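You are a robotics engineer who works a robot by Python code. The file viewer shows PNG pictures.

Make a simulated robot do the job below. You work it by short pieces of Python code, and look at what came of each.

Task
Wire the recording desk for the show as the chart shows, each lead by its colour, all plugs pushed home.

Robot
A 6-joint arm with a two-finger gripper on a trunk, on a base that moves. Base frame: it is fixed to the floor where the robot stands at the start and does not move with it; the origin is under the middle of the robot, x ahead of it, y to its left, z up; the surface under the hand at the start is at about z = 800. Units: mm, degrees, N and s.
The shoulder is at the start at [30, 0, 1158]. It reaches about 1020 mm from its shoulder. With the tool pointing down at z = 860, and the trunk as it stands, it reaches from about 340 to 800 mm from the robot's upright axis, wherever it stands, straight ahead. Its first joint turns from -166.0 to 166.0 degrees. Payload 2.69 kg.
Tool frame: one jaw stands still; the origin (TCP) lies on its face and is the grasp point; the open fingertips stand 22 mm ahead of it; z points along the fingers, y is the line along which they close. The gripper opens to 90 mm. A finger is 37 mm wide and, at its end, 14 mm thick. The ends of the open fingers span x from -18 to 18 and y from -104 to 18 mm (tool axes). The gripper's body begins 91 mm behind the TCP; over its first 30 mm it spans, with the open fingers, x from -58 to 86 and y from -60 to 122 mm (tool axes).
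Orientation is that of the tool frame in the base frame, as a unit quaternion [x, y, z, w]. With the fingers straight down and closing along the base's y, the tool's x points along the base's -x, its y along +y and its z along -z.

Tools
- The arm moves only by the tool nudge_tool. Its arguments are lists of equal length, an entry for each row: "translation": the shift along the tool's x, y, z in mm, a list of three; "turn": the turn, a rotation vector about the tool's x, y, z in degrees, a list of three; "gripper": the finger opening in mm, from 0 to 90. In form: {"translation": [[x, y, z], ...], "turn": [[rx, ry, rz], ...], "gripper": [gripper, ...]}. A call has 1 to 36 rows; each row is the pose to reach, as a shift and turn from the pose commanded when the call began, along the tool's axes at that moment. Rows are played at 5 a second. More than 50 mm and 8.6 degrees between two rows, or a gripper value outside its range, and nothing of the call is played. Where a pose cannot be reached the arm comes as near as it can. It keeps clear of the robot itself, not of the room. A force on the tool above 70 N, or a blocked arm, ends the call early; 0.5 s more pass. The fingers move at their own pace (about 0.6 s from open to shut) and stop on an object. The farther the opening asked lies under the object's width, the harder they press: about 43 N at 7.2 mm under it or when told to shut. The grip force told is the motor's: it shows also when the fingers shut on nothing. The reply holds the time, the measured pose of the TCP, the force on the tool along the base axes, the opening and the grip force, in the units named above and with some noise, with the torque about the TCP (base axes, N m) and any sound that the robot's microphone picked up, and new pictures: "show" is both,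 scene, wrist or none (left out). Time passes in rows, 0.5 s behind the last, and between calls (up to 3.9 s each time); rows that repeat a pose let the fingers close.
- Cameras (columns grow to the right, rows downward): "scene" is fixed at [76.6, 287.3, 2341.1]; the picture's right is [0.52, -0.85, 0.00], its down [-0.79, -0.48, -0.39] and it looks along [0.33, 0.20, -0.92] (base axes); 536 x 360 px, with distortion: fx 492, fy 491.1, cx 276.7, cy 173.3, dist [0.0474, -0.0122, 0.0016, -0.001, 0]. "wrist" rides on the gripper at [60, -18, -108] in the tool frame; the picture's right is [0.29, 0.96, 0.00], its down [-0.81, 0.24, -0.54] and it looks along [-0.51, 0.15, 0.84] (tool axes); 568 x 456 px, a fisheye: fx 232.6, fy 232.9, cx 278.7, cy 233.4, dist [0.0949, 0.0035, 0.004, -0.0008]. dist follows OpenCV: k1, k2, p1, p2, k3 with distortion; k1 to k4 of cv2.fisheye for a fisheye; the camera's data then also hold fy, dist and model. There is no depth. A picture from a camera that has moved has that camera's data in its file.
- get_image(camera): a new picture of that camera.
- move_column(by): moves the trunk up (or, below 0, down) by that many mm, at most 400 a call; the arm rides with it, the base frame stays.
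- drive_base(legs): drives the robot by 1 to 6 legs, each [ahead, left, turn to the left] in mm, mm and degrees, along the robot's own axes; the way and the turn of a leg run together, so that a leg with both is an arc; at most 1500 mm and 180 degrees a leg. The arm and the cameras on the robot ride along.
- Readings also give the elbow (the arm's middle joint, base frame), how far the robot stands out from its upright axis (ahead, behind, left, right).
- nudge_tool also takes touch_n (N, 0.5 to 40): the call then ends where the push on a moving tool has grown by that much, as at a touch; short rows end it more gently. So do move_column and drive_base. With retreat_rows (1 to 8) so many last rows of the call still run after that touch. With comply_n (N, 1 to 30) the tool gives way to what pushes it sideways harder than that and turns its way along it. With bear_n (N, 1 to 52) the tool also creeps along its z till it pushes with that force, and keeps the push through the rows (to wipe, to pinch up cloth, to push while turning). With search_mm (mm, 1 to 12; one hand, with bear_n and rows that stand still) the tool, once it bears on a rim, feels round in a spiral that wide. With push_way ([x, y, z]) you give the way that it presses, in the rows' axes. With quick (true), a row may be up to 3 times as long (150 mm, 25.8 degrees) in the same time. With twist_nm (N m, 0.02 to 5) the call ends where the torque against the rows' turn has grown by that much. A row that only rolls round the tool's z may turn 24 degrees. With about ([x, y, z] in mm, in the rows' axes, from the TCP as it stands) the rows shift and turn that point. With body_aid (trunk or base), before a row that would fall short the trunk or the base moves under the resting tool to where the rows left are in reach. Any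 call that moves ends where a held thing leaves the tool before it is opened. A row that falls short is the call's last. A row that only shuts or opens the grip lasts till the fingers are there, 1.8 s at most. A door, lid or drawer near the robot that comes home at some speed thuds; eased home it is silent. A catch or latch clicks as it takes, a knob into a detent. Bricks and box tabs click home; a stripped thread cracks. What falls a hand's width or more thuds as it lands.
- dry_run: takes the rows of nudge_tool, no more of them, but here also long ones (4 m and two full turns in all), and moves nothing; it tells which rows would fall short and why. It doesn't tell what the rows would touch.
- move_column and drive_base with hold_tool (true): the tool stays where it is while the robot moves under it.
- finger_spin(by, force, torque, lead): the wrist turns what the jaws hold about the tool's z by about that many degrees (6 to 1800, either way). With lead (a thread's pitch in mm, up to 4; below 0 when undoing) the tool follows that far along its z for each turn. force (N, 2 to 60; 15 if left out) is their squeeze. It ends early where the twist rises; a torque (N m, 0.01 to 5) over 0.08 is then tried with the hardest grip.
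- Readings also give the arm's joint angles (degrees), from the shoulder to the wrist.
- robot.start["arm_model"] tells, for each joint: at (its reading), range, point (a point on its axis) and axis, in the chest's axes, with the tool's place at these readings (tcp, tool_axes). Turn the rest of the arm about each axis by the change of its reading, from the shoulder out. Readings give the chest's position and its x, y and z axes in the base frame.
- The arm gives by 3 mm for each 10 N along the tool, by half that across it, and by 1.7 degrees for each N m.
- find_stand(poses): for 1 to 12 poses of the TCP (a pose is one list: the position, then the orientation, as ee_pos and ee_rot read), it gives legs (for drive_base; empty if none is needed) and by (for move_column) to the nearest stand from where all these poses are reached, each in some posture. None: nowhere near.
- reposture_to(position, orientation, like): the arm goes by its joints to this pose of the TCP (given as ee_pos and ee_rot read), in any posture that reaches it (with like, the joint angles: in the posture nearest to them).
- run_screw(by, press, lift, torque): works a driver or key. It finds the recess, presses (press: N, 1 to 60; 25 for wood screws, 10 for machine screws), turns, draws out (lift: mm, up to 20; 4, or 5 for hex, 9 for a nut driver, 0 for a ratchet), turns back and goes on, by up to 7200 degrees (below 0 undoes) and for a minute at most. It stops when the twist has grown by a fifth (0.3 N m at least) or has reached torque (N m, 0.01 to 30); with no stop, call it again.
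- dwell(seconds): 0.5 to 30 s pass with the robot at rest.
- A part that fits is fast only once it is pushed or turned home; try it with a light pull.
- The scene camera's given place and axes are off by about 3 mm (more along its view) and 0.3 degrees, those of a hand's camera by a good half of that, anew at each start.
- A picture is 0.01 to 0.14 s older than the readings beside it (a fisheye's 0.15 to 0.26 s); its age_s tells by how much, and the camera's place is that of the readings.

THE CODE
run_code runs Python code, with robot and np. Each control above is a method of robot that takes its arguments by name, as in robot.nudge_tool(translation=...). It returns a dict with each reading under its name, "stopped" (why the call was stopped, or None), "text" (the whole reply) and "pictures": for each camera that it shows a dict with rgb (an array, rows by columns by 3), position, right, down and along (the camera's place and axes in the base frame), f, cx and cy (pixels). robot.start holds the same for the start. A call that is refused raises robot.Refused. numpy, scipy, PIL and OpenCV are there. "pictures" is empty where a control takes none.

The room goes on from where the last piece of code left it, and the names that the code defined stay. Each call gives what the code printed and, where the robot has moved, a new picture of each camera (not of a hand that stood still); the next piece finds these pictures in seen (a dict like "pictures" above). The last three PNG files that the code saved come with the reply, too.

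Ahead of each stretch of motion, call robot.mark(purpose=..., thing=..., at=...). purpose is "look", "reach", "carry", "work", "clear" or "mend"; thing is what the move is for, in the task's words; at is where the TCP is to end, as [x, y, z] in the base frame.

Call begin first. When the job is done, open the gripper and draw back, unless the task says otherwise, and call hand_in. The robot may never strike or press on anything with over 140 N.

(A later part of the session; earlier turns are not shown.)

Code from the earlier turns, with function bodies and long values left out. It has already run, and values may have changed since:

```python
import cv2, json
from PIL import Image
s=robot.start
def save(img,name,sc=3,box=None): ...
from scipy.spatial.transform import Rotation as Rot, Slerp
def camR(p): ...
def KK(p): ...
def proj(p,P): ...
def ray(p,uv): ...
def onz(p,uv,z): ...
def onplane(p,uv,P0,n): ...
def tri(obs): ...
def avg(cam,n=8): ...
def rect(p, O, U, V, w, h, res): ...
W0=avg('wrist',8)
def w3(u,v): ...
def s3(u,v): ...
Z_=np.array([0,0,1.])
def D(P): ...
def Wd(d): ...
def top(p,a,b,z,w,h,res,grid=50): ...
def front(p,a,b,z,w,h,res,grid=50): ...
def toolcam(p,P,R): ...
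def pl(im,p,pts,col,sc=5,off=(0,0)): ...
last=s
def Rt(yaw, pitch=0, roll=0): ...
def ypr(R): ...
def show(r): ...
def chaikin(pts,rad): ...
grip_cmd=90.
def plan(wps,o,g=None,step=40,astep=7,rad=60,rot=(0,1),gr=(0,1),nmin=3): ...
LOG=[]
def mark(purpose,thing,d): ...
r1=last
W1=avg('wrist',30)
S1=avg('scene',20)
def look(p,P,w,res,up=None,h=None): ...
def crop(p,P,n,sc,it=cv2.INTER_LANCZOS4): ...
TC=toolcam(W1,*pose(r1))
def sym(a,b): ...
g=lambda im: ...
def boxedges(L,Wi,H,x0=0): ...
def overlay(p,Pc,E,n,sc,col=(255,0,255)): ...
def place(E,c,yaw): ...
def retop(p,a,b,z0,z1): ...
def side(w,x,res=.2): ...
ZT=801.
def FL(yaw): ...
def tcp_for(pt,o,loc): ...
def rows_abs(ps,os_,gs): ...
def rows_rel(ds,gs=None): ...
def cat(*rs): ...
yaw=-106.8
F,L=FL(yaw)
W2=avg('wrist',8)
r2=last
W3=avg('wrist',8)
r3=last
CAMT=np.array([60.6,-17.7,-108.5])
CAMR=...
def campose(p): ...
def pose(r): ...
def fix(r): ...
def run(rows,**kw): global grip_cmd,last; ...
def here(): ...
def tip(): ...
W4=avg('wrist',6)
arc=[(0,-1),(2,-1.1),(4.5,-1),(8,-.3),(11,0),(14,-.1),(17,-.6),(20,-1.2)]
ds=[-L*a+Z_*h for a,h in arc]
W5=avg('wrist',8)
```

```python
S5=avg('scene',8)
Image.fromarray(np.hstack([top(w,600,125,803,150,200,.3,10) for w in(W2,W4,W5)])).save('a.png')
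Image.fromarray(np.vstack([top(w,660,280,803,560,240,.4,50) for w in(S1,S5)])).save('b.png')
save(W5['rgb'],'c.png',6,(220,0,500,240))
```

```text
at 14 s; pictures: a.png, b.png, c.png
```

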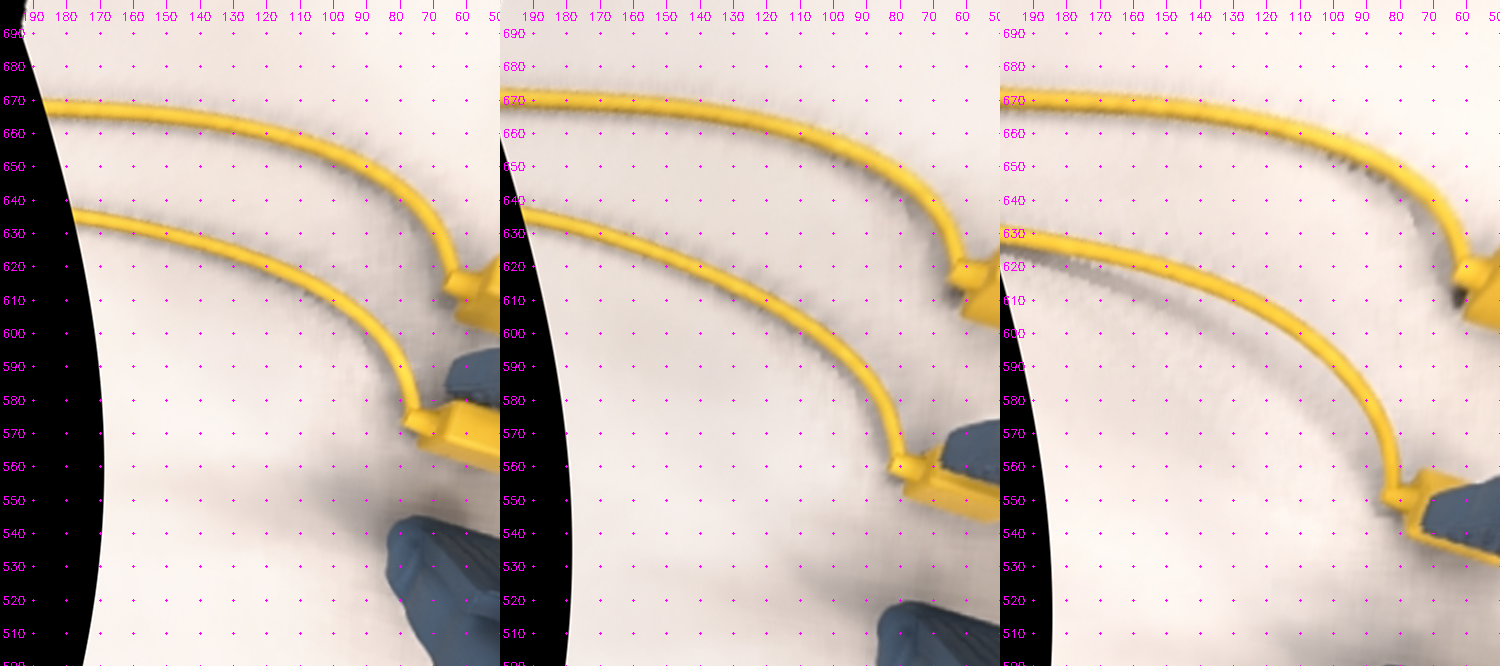

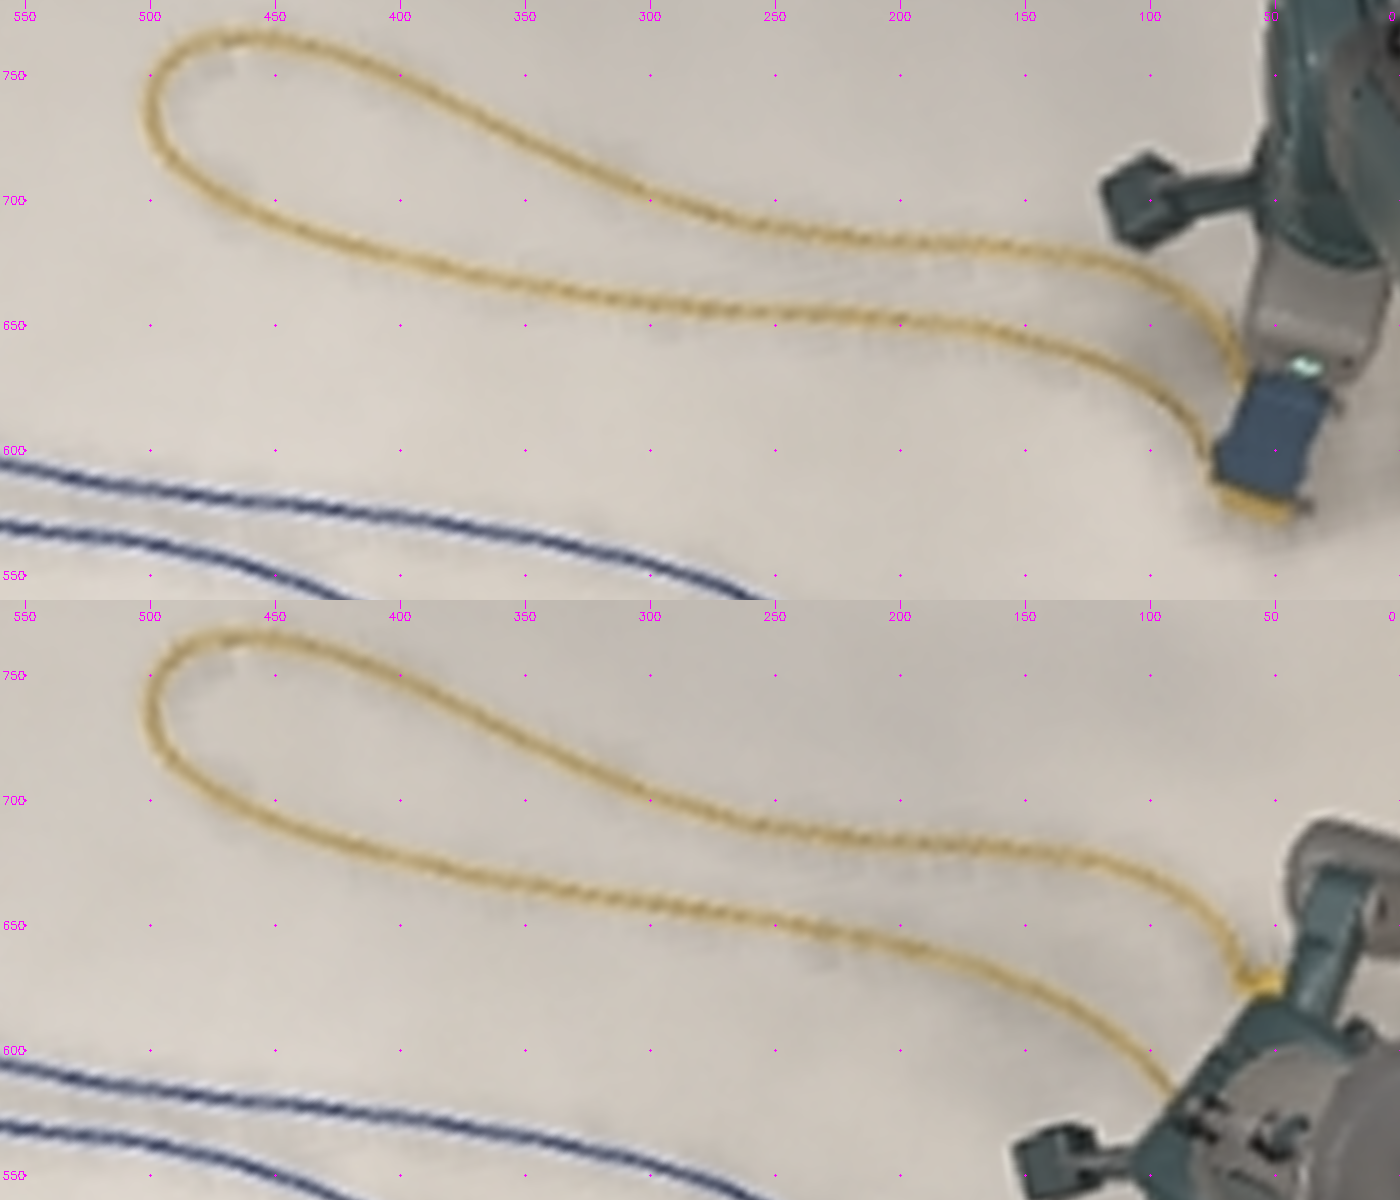

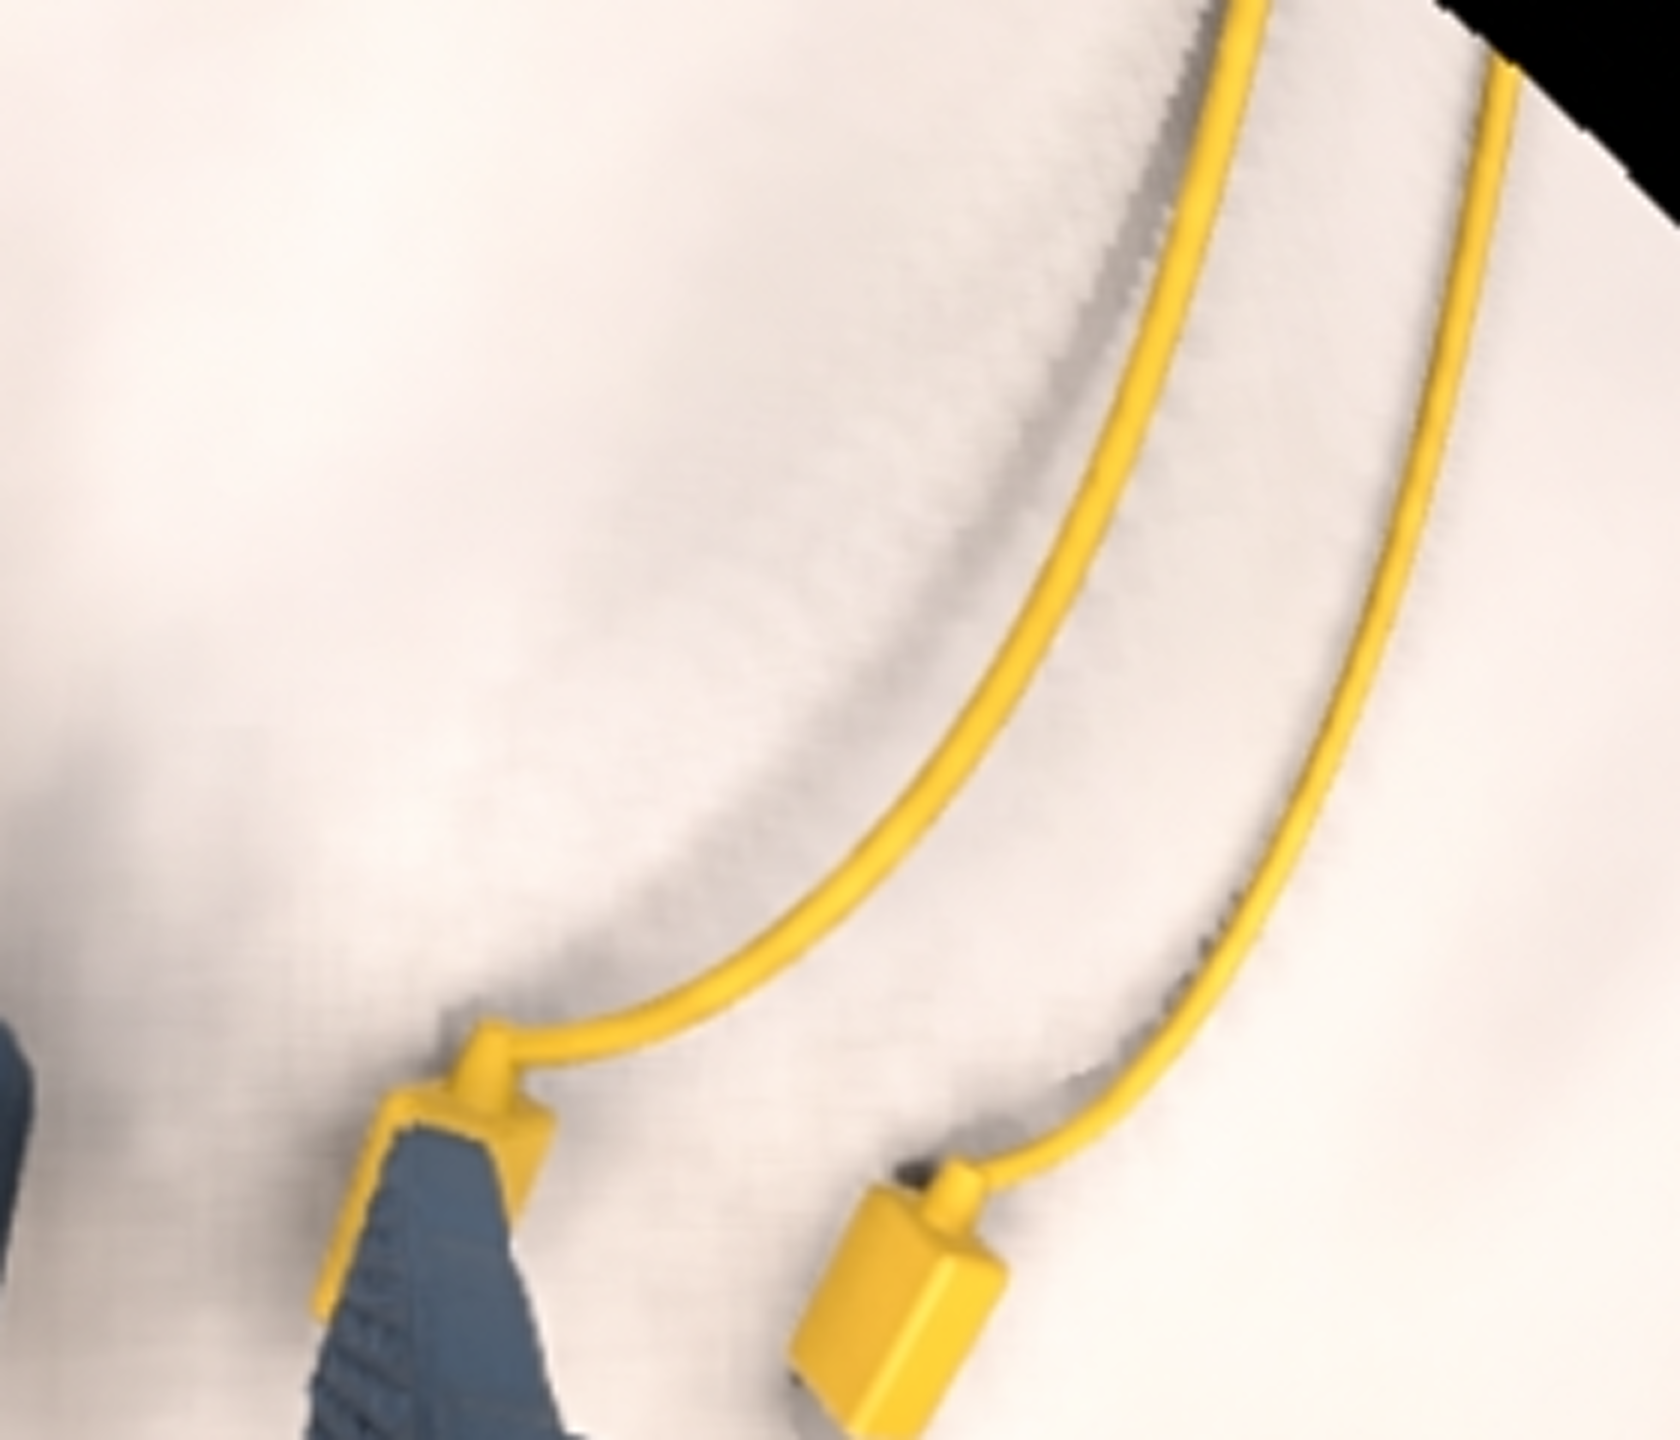

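```python
t0=tip(); oc=ypr(pose(last)[1])
arc=[(2,-.1,11),(4,-.5,10),(6,-1.3,9),(7.5,-2.2,8.5)]
os_=[[oc[0],oc[1],r] for a,h,r in arc]
ps=[tcp_for(t0-L*a+Z_*h,o_,[0,0,22]) for (a,h,r),o_ in zip(arc,os_)]
mark('work','roll the yellow plug onto its flat side',ps[-1])
run(rows_abs(ps,os_,[32]*4))
W6=avg('wrist',8); print(tip())
Image.fromarray(top(W6,545,60,812,120,100,.125,10)).save('b.png')
```

```text
t 15.1 desk [520.1  72.8 839.8] ypr [-106.73    0.2     8.43] F [0.2 0.8 0.8] T [0.05 0.03 0.05] open 32.2 0.0 stop None J [-31.4, 44.2, 0.0, 117.7, -20.2, 11.0, 137.9]
    ["joints allow a turn about the tool's z of: [30.0, -310.0]"]
[523.20288437  71.94003638 817.99639423]
at 15 s; pictures: scene, wrist, b.png
```

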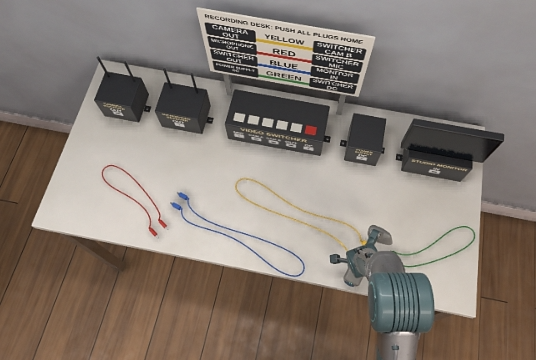

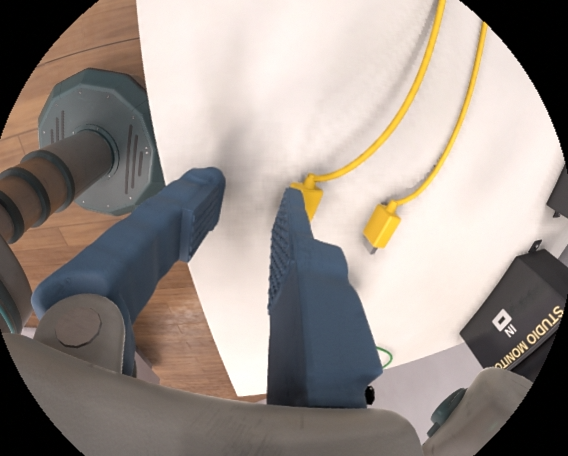

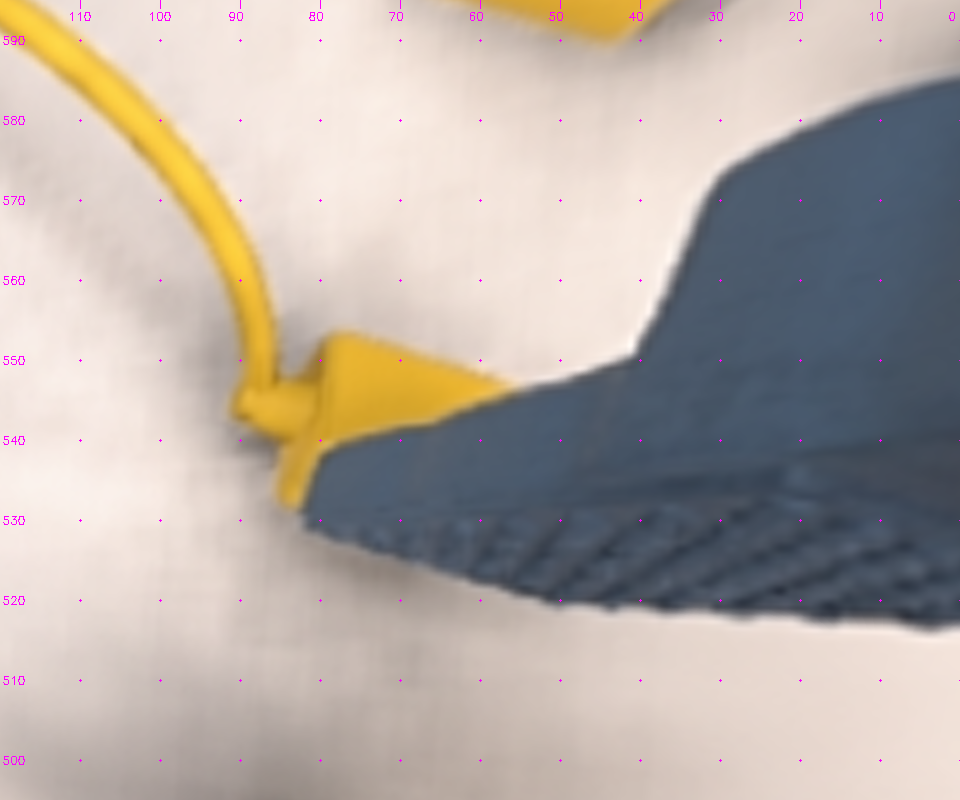

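```python
def place3(E,c,yaw,roll,pitch=0): return Wd(E@Rot.from_euler('ZYX',[yaw,pitch,roll],degrees=True).as_matrix().T+np.array(c))
EP=np.concatenate([boxedges(27,11,20),boxedges(9,4.5,14,9),[[[-27,0,0],[-36,0,0]],[[-34.5,0,0],[-34.5,15,0]]]])
piv=np.array([553.3,48.8,ZT])-L*11
ims=[]
for al in(None,65,90):
    if al is None: EE=[]
    else:
        a=np.radians(al); c=piv+L*(5.5*np.cos(a)-10*np.sin(a))+Z_*(5.5*np.sin(a)+10*np.cos(a)); EE=place3(EP,c,yaw,al)
    ims.append(overlay(W6,Wd([545,80,812]),EE,28,11))
Image.fromarray(np.hstack(ims)).save('a.png')
```

```text
at 15 s; pictures: a.png
```

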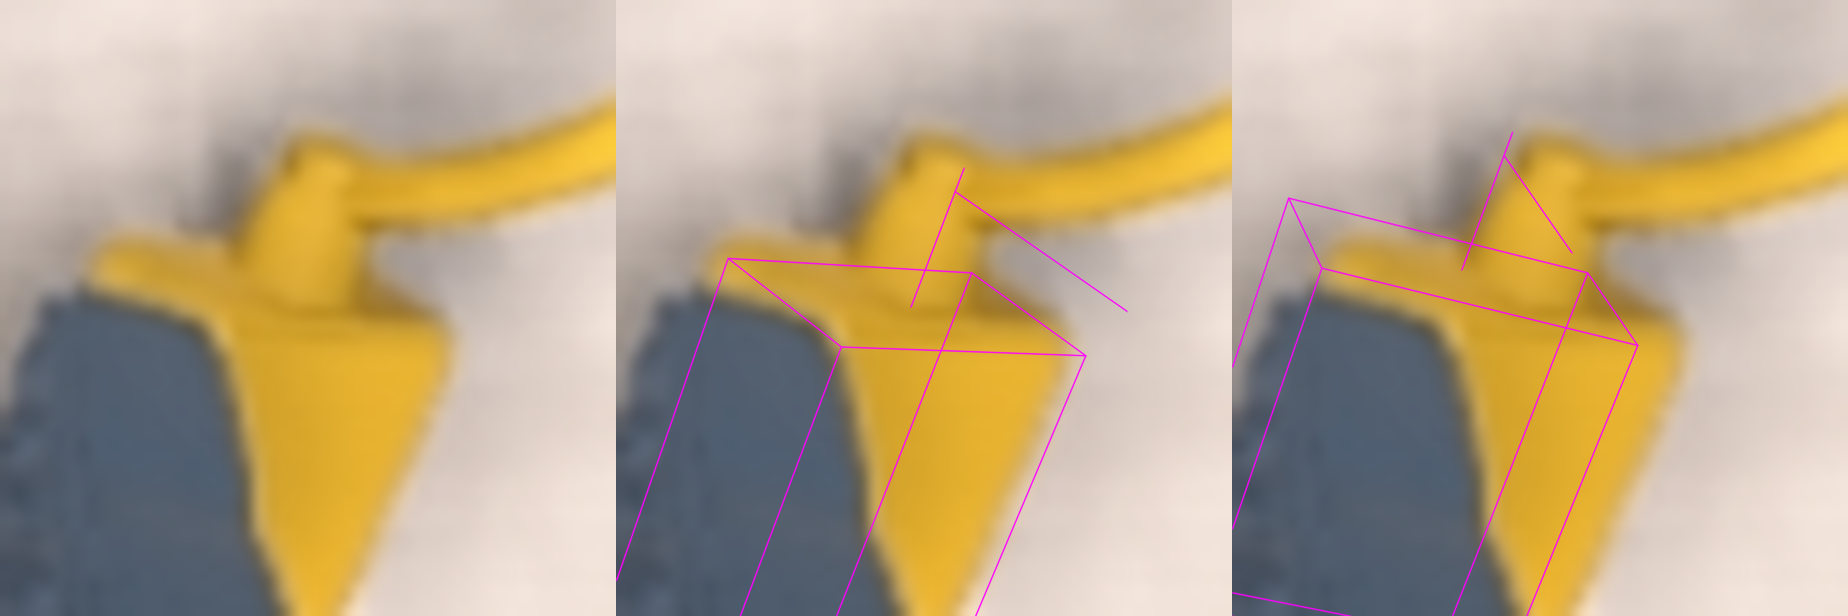

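```python
t0=tip(); oc=ypr(pose(last)[1])
arc=[(-2,0,7),(-4,-.5,5.5),(-5.5,-1.5,4.5),(-6.5,-3,4),(-7,-4.5,4),(-7,-5.5,4),(-7,-6.3,4),(-7,-7,4),(-7,-7.7,4),(-7,-8.4,4)]
os_=[[oc[0],oc[1],r] for a,h,r in arc]
ps=[tcp_for(t0-L*a+Z_*h,o_,[0,0,22]) for (a,h,r),o_ in zip(arc,os_)]
mark('work','press the yellow plug flat on the desk',ps[-3])
run(rows_abs(ps,os_,[32]*len(ps)),touch_n=4)
W7=avg('wrist',8); print(tip())
Image.fromarray(top(W7,545,60,812,120,100,.125,10)).save('b.png')
```

```text
t 17.5 desk [529.7  70.7 831. ] ypr [-106.89    0.06    4.17] F [0.3 0.6 0.8] T [0.03 0.03 0.  ] open 32.2 0.0 stop None J [-30.1, 46.5, 0.0, 113.2, -6.5, 16.5, 123.1]
    ["joints allow a turn about the tool's z of: [50.0, -290.0]"]
[531.24091345  70.23821918 809.06813519]
at 18 s; pictures: scene, wrist, b.png
```

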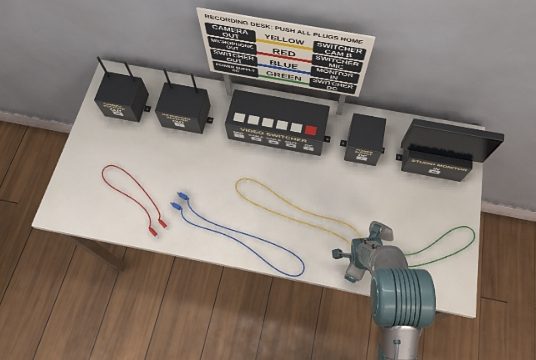

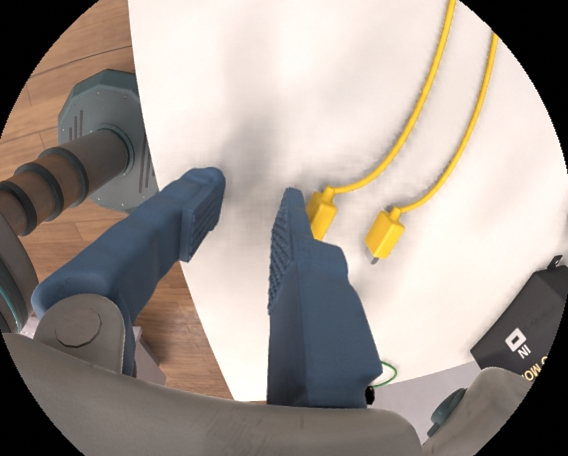

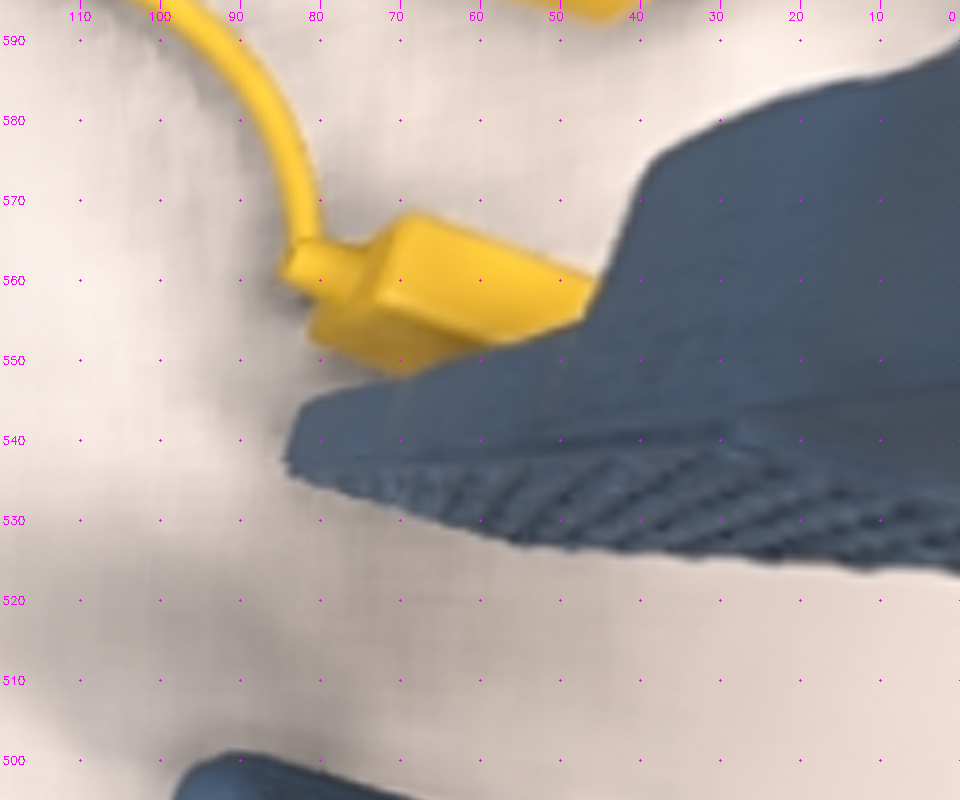

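```python
q1=retop(W7,568.5,68,812,821); q2=retop(W7,560.3,46,812,821); print(q1,q2)
yaw=np.degrees(np.arctan2(*(q2-q1)[[1,0]])); print(yaw); F,L=FL(yaw); o=[yaw,0,12]
c=q1+F*13-L*4.5; c[2]=825
p0=tcp_for(c,o,[0,0,22])
mark('mend','roll the yellow plug onto its flat side',p0-Z_*4)
h=here()
run(plan([h+Z_*20,p0+Z_*4,p0],o,32,step=10,astep=4,rad=6,rot=(.3,.9)))
print(tip(),c)
W8=avg('wrist',6)
Image.fromarray(top(W8,555,60,821,120,100,.125,10)).save('b.png')
```

```text
[565.23847526  72.85565698 821.        ] [557.62418955  52.42708556 821.        ]
-110.4417965584193
t 19.4 desk [550.4  63.2 845.7] ypr [-110.53   -0.11   11.75] F [ 0.2 -0.2 -0.4] T [-0.   -0.03  0.01] open 32.2 0.1 stop None J [-30.8, 44.9, 0.0, 114.5, -30.7, 12.0, 151.0]
    ["joints allow a turn about the tool's z of: [20.0, -320.0]"]
[554.61293443  61.56915803 824.15103594] [556.48152772  62.24595059 825.        ]
at 19 s; pictures: scene, wrist, b.png
```

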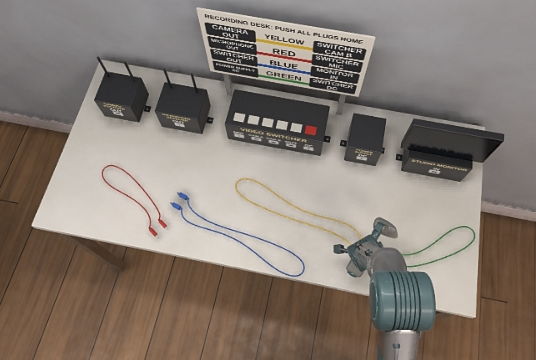

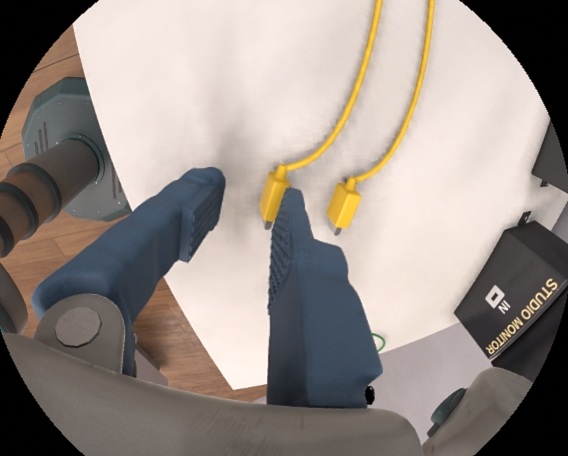

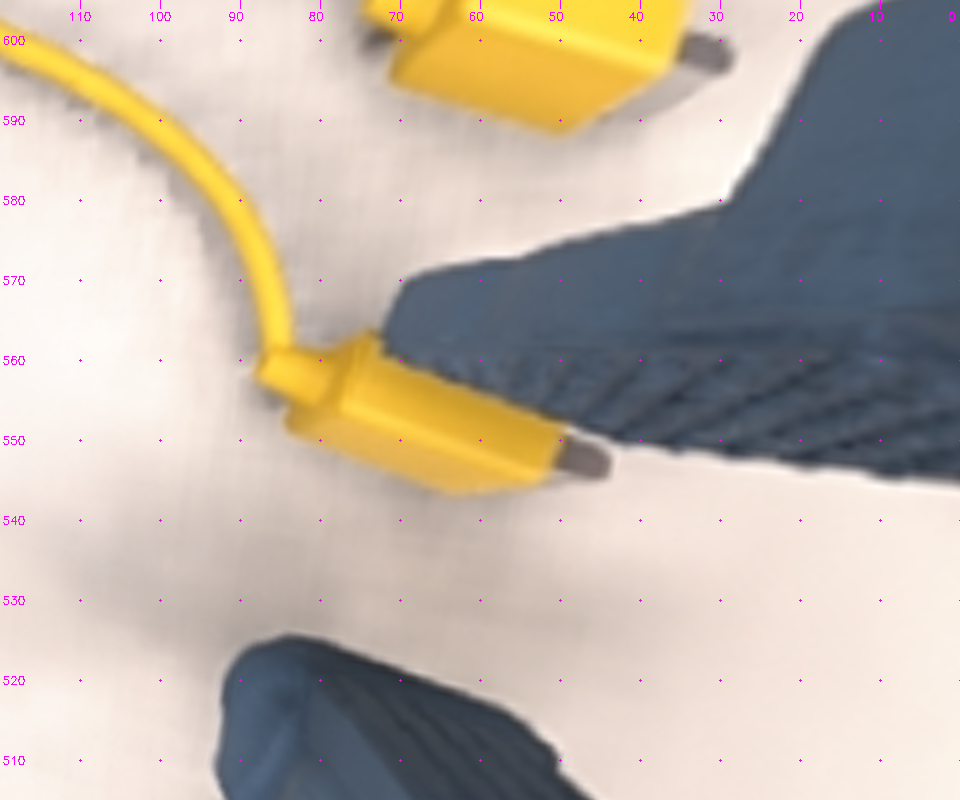

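```python
def roll_rows(e=4.5,yawto=0):
    t0=tip(); oc=ypr(pose(last)[1]); F,L=FL(oc[0])
    ps=[];os_=[]
    for al,pre,ph in[(0,1,12),(6,1,12),(13,1,12),(22,1,11),(32,1,10),(42,.8,9),(52,.6,8),(62,.5,6.5),(72,.5,5),(81,.5,3.5),(88,.6,2),(90,1.1,2)]:
        a=np.radians(al); p=np.radians(min(ph,al))
        x=-11*np.cos(a)+20*np.sin(a)+e*np.cos(p)-(-11+e); z=11*np.sin(a)+20*np.cos(a)-e*np.sin(p)-20-pre
        o_=[oc[0],0,ph]; os_.append(o_); ps.append(tcp_for(t0-L*x+Z_*z,o_,[0,0,22]))
    return rows_abs(ps,os_,[grip_cmd]*len(ps)),ps[-1]
run(rows_rel([-Z_*h for h in np.arange(1,6.1,.5)]),touch_n=2); print(tip())
assert last['stopped']
rows,end=roll_rows()
mark('work','roll the yellow plug onto its flat side',end)
run(rows); print(tip())
W9=avg('wrist',6)
Image.fromarray(top(W9,545,65,812,120,100,.125,10)).save('b.png')
```

```text
t 21.8 desk [552.4  62.9 842.8] ypr [-110.52   -0.06   11.87] F [ 0.6 -0.   0.6] T [-0.02 -0.02  0.  ] open 32.2 0.1 stop stopped in row 10: the force on the tool changed by as much as was asked; the commanded pose now lies on the row's line, as far along as the tool got J [-30.8, 45.4, 0.0, 114.3, -31.6, 11.7, 152.0]
    ["joints allow a turn about the tool's z of: [20.0, -320.0]", "stopped in row 10: the force on the tool changed by as much as was asked; the commanded pose now lies on the row's line, as far along as the tool got"]
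[556.64322162  61.28766346 821.29352403]
t 24.5 desk [525.5  73.5 831.9] ypr [-110.49   -0.2     2.  ] F [-0.1  0.4  0.2] T [0.02 0.02 0.01] open 32.2 0.0 stop None J [-30.1, 46.8, 0.0, 112.1, -3.5, 19.3, 123.9]
    ["joints allow a turn about the tool's z of: [50.0, -290.0]"]
[526.18219893  73.1964613  809.91433294]
at 25 s; pictures: scene, wrist, b.png
```

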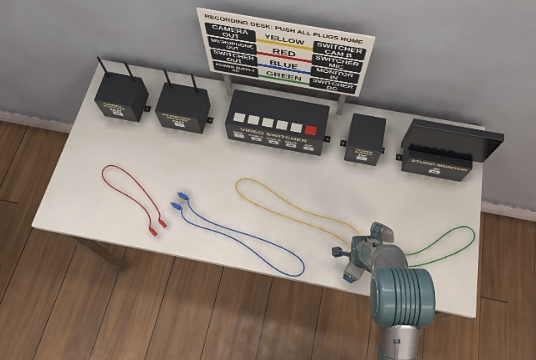

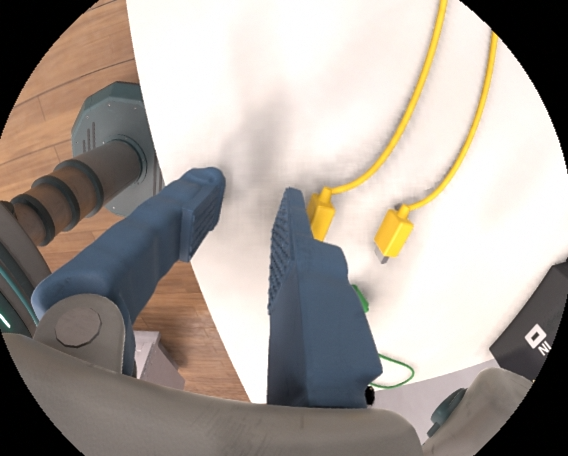

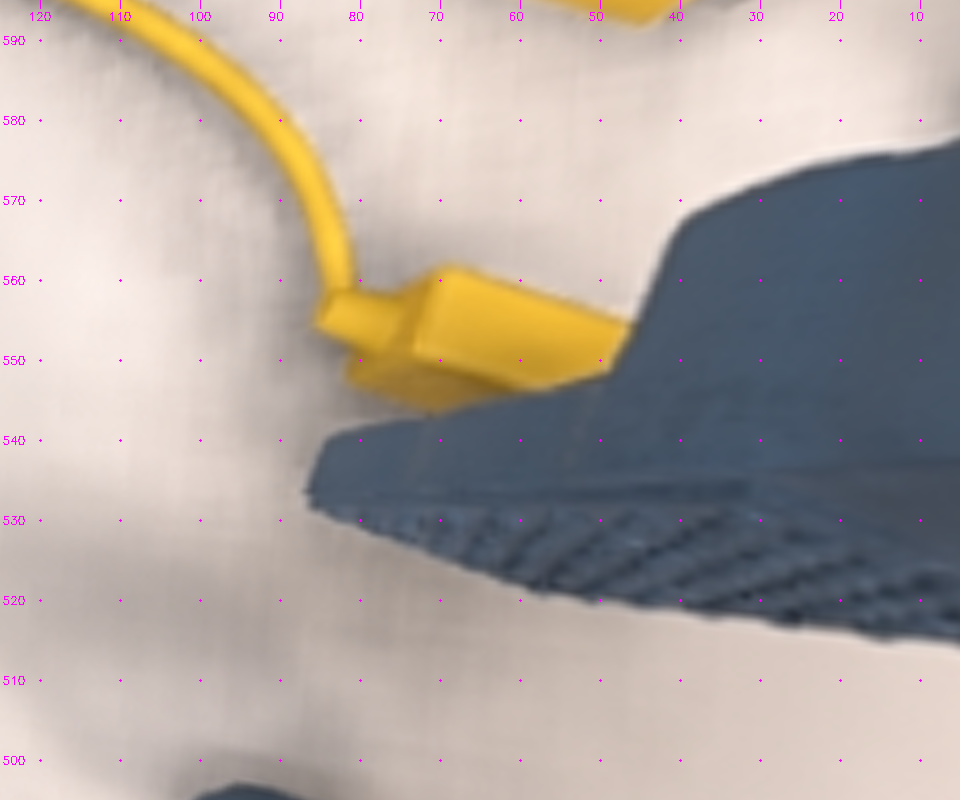

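```python
def tcrop(w,box=(255,160,345,230),sc=10,gam=1.6):
    im=cv2.resize(w['rgb'][box[1]:box[3],box[0]:box[2]],None,fx=sc,fy=sc,interpolation=cv2.INTER_LANCZOS4)
    return (255*(im/255.)**gam).astype(np.uint8)
ims=[]
for w in(W4,W5,W6,W9):
    im=tcrop(w,gam=1.3)
    for y in range(-10,31,5):
        for z in range(22,43,5):
            u=(proj(TC,[14,y,z])-(255,160)+.5)*10-.5; cv2.circle(im,tuple(u.round().astype(int)),2,(255,0,0) if y==0 or z==22 else (0,0,255),-1)
    ims.append(im)
Image.fromarray(np.vstack([np.hstack(ims[:2]),np.hstack(ims[2:])])).save('a.png')
```

```text
at 25 s; pictures: a.png
```

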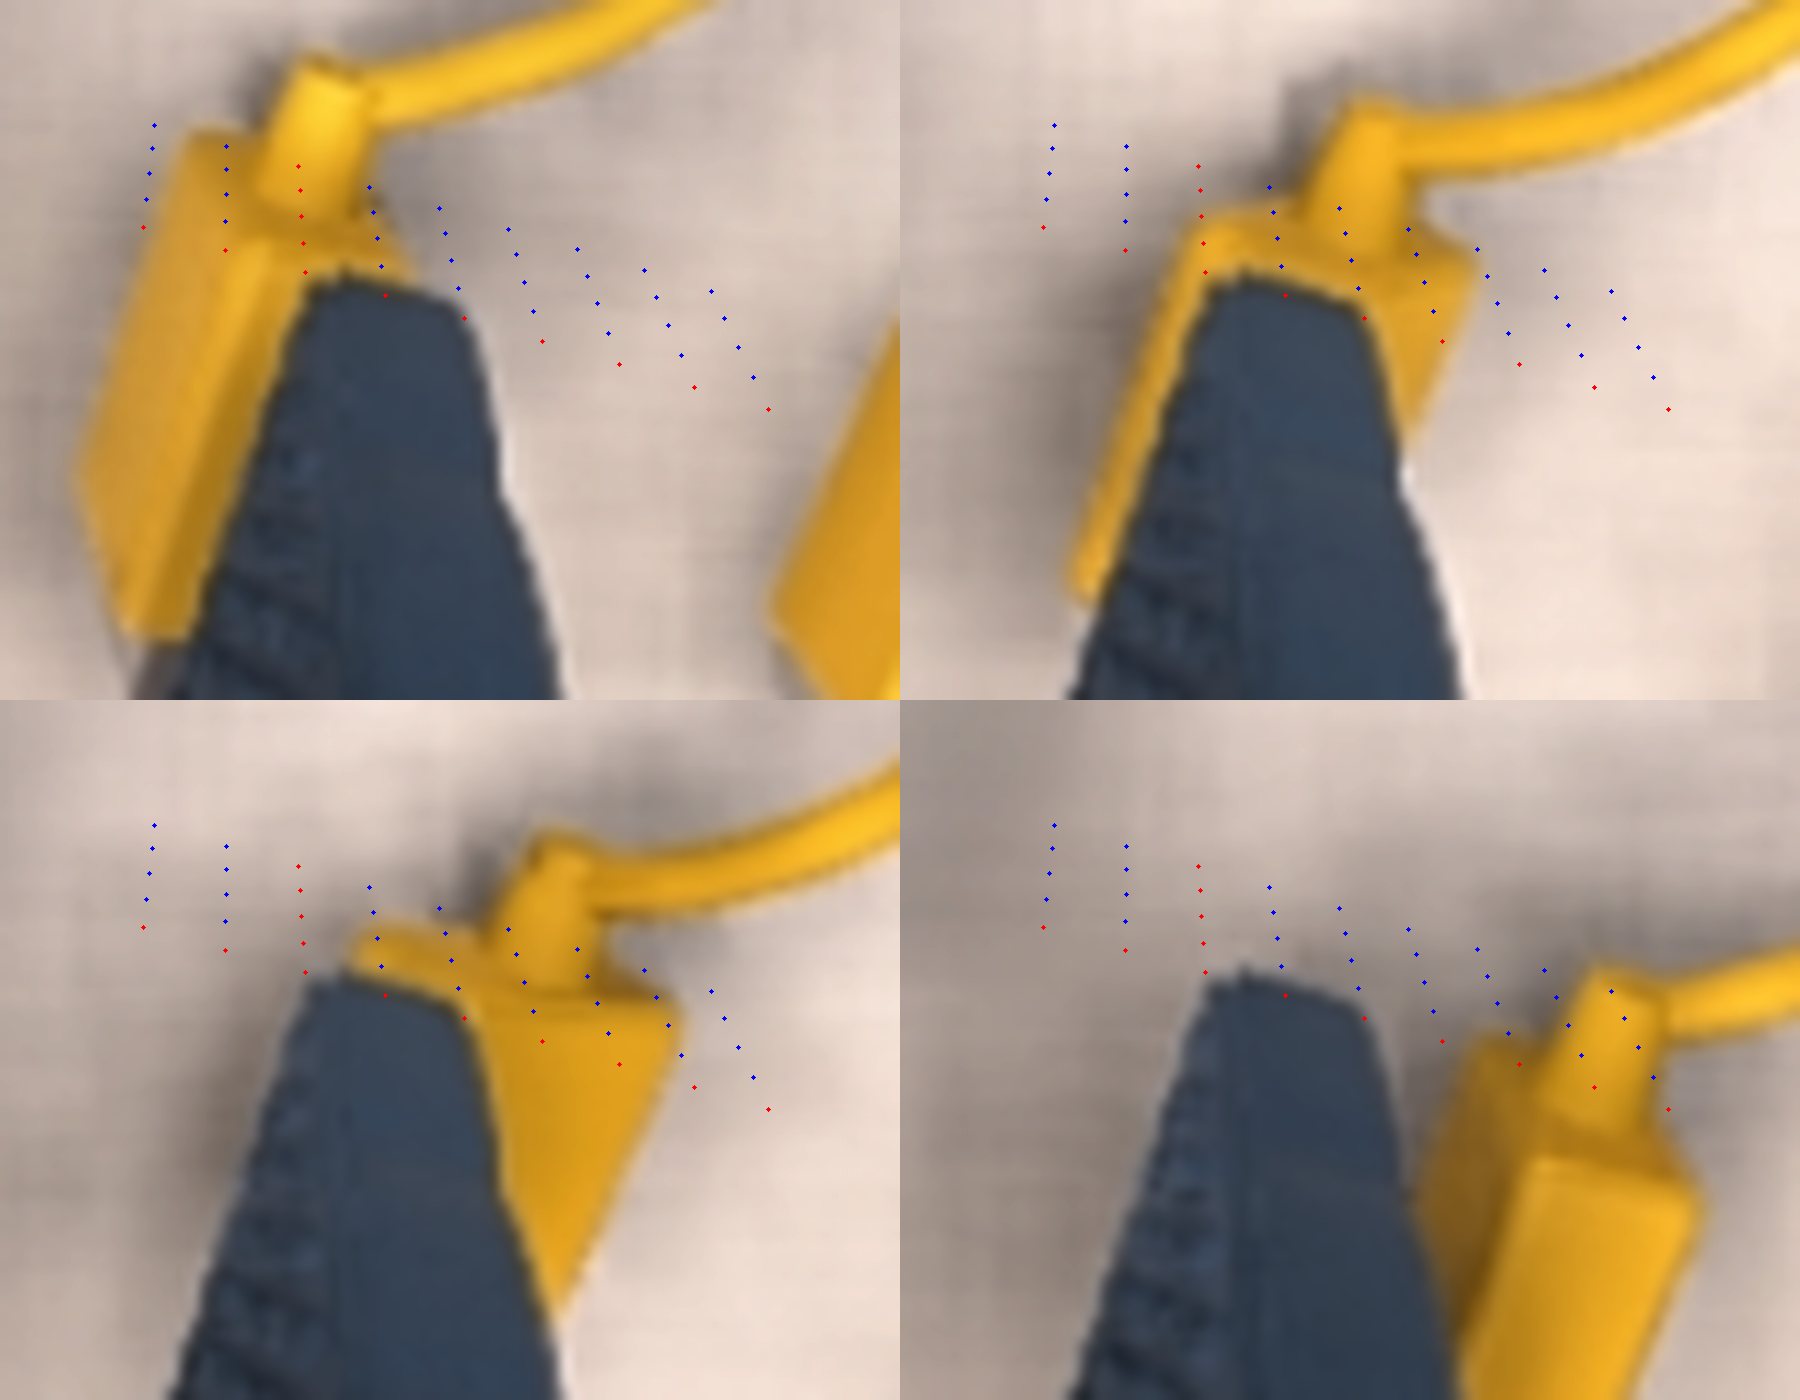

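```python
q1=retop(W9,562,69,812,821); q2=retop(W9,554.3,46,812,821); print(q1,q2)
yaw=np.degrees(np.arctan2(*(q2-q1)[[1,0]])); print(yaw); F,L=FL(yaw); o=[yaw,0,8]
c=q1+F*13+L*2.0; c[2]=ZT+5
p0=tcp_for(c,o,[0,0,22])
mark('mend','grip the yellow plug on edge',p0)
h=here()
run(plan([h+Z_*20,p0+Z_*24+L*3,p0],o,30,step=10,astep=4,rad=6,rot=(.2,.7)))
print(tip(),c)
W10=avg('wrist',6)
Image.fromarray(top(W10,555,60,821,120,100,.125,10)).save('b.png')
```

```text
[559.51011511  73.88345607 821.        ] [552.35364452  52.50698548 821.        ]
-108.50964992728956
t 27.0 desk [556.7  61.7 829.2] ypr [-108.53    0.26    8.17] F [ 0.2  0.3 -0.6] T [-0.01  0.05 -0.01] open 28.7 0.0 stop None J [-29.3, 47.8, 0.0, 111.1, -14.7, 14.1, 131.9]
    ["joints allow a turn about the tool's z of: [40.0, -300.0]"]
[559.67990724  60.77405926 807.37534602] [557.27961868  60.92101472 806.        ]
at 27 s; pictures: scene, wrist, b.png
```

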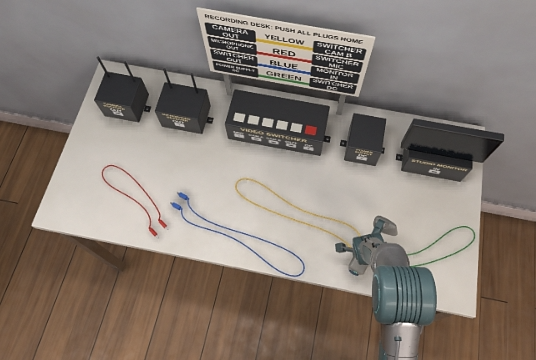

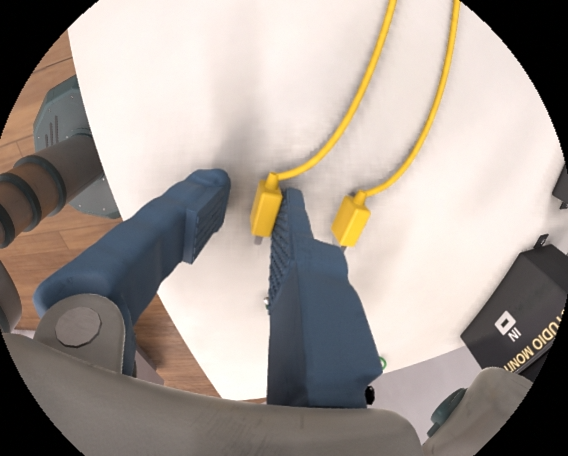

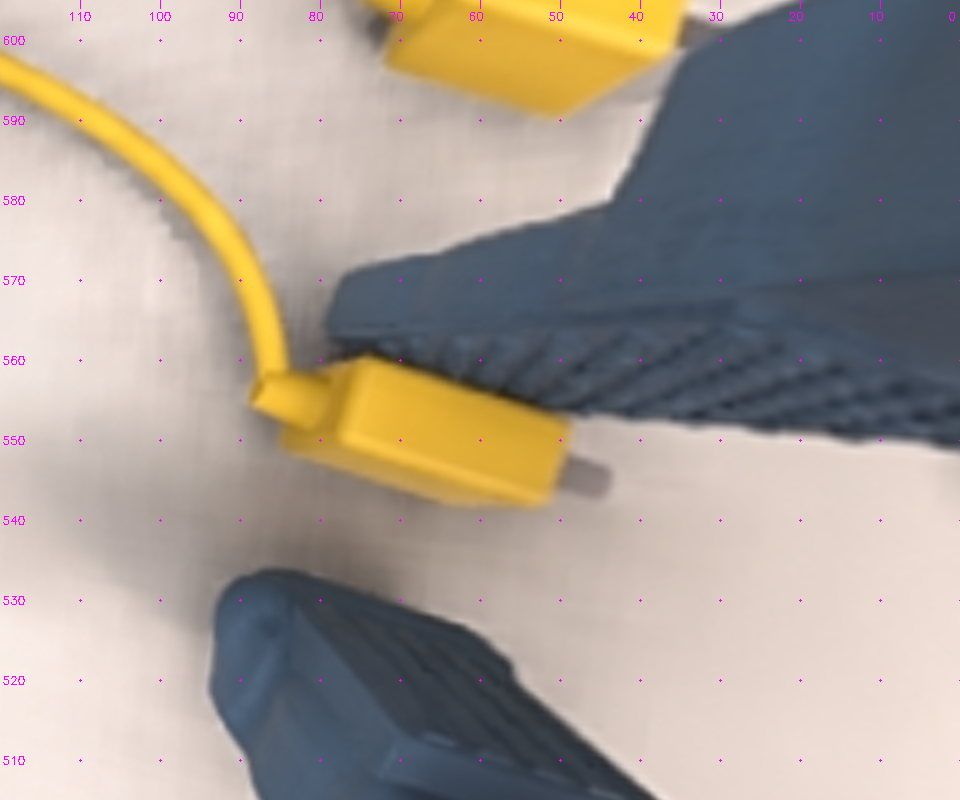

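```python
def run(rows,**kw):
    global last,grip_cmd
    P,R=pose(last)
    r=fix(robot.nudge_tool(**rows,**kw)); r['_Pm']=r['_P'].copy()
    M=.5*(r['_P']+np.array(r['ee_pos']))
    Pp=P+R@np.array(rows['translation'][-1]); Rp=R@Rot.from_rotvec(rows['turn'][-1],degrees=True).as_matrix()
    if not r['stopped'] and 'bear_n' not in kw and 'comply_n' not in kw and np.linalg.norm(M-Pp)<3.5:
        print('  resid',D(r['_P']-Pp).round(1),D(np.array(r['ee_pos'])-Pp).round(1))
        r['_P']=Pp+.35*(M-Pp); r['_R']=Rot.from_matrix([Rp,r['_R']]).mean().as_matrix()
    else: r['_P']=M
    last=r; grip_cmd=rows['gripper'][-1]; LOG.append(last); show(last); return last
def wr(n=6):
    p=avg('wrist',n); P,R=pose(last)
    p['raw']={k:p[k] for k in('position','right','down','along')}
    p['position']=P+R@CAMT; p['right'],p['down'],p['along']=CAMR@R.T; p['P']=P; p['R']=R
    return p
TC['position']=CAMT; TC['right'],TC['down'],TC['along']=CAMR
d=-L*1.3-Z_*.7
run(rows_rel([d*.5,d,d,d,d],[24,18,13,0,0]))
W11=wr()
Image.fromarray(np.hstack([side(W11,18.4),side(W11,14)])).save('a.png')
Image.fromarray(tcrop(W11,(190,140,350,280),9,.8)).save('b.png')
```

```text
resid [-2.9  0.7 -0.3] [-0.7 -0.8  0.1]
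t 29.0 desk [554.8  62.1 828.4] ypr [-108.53    0.16    7.99] F [ 0.1  0.6 -0.4] T [-0.02 -0.02 -0.01] open 10.4 43.0 stop None J [-29.5, 47.8, 0.0, 111.2, -14.8, 14.3, 132.1]
    ['mean force: [0.12, -0.02, 0.09]', "joints allow a turn about the tool's z of: [40.0, -300.0]"]
at 29 s; pictures: scene, wrist, a.png, b.png
```

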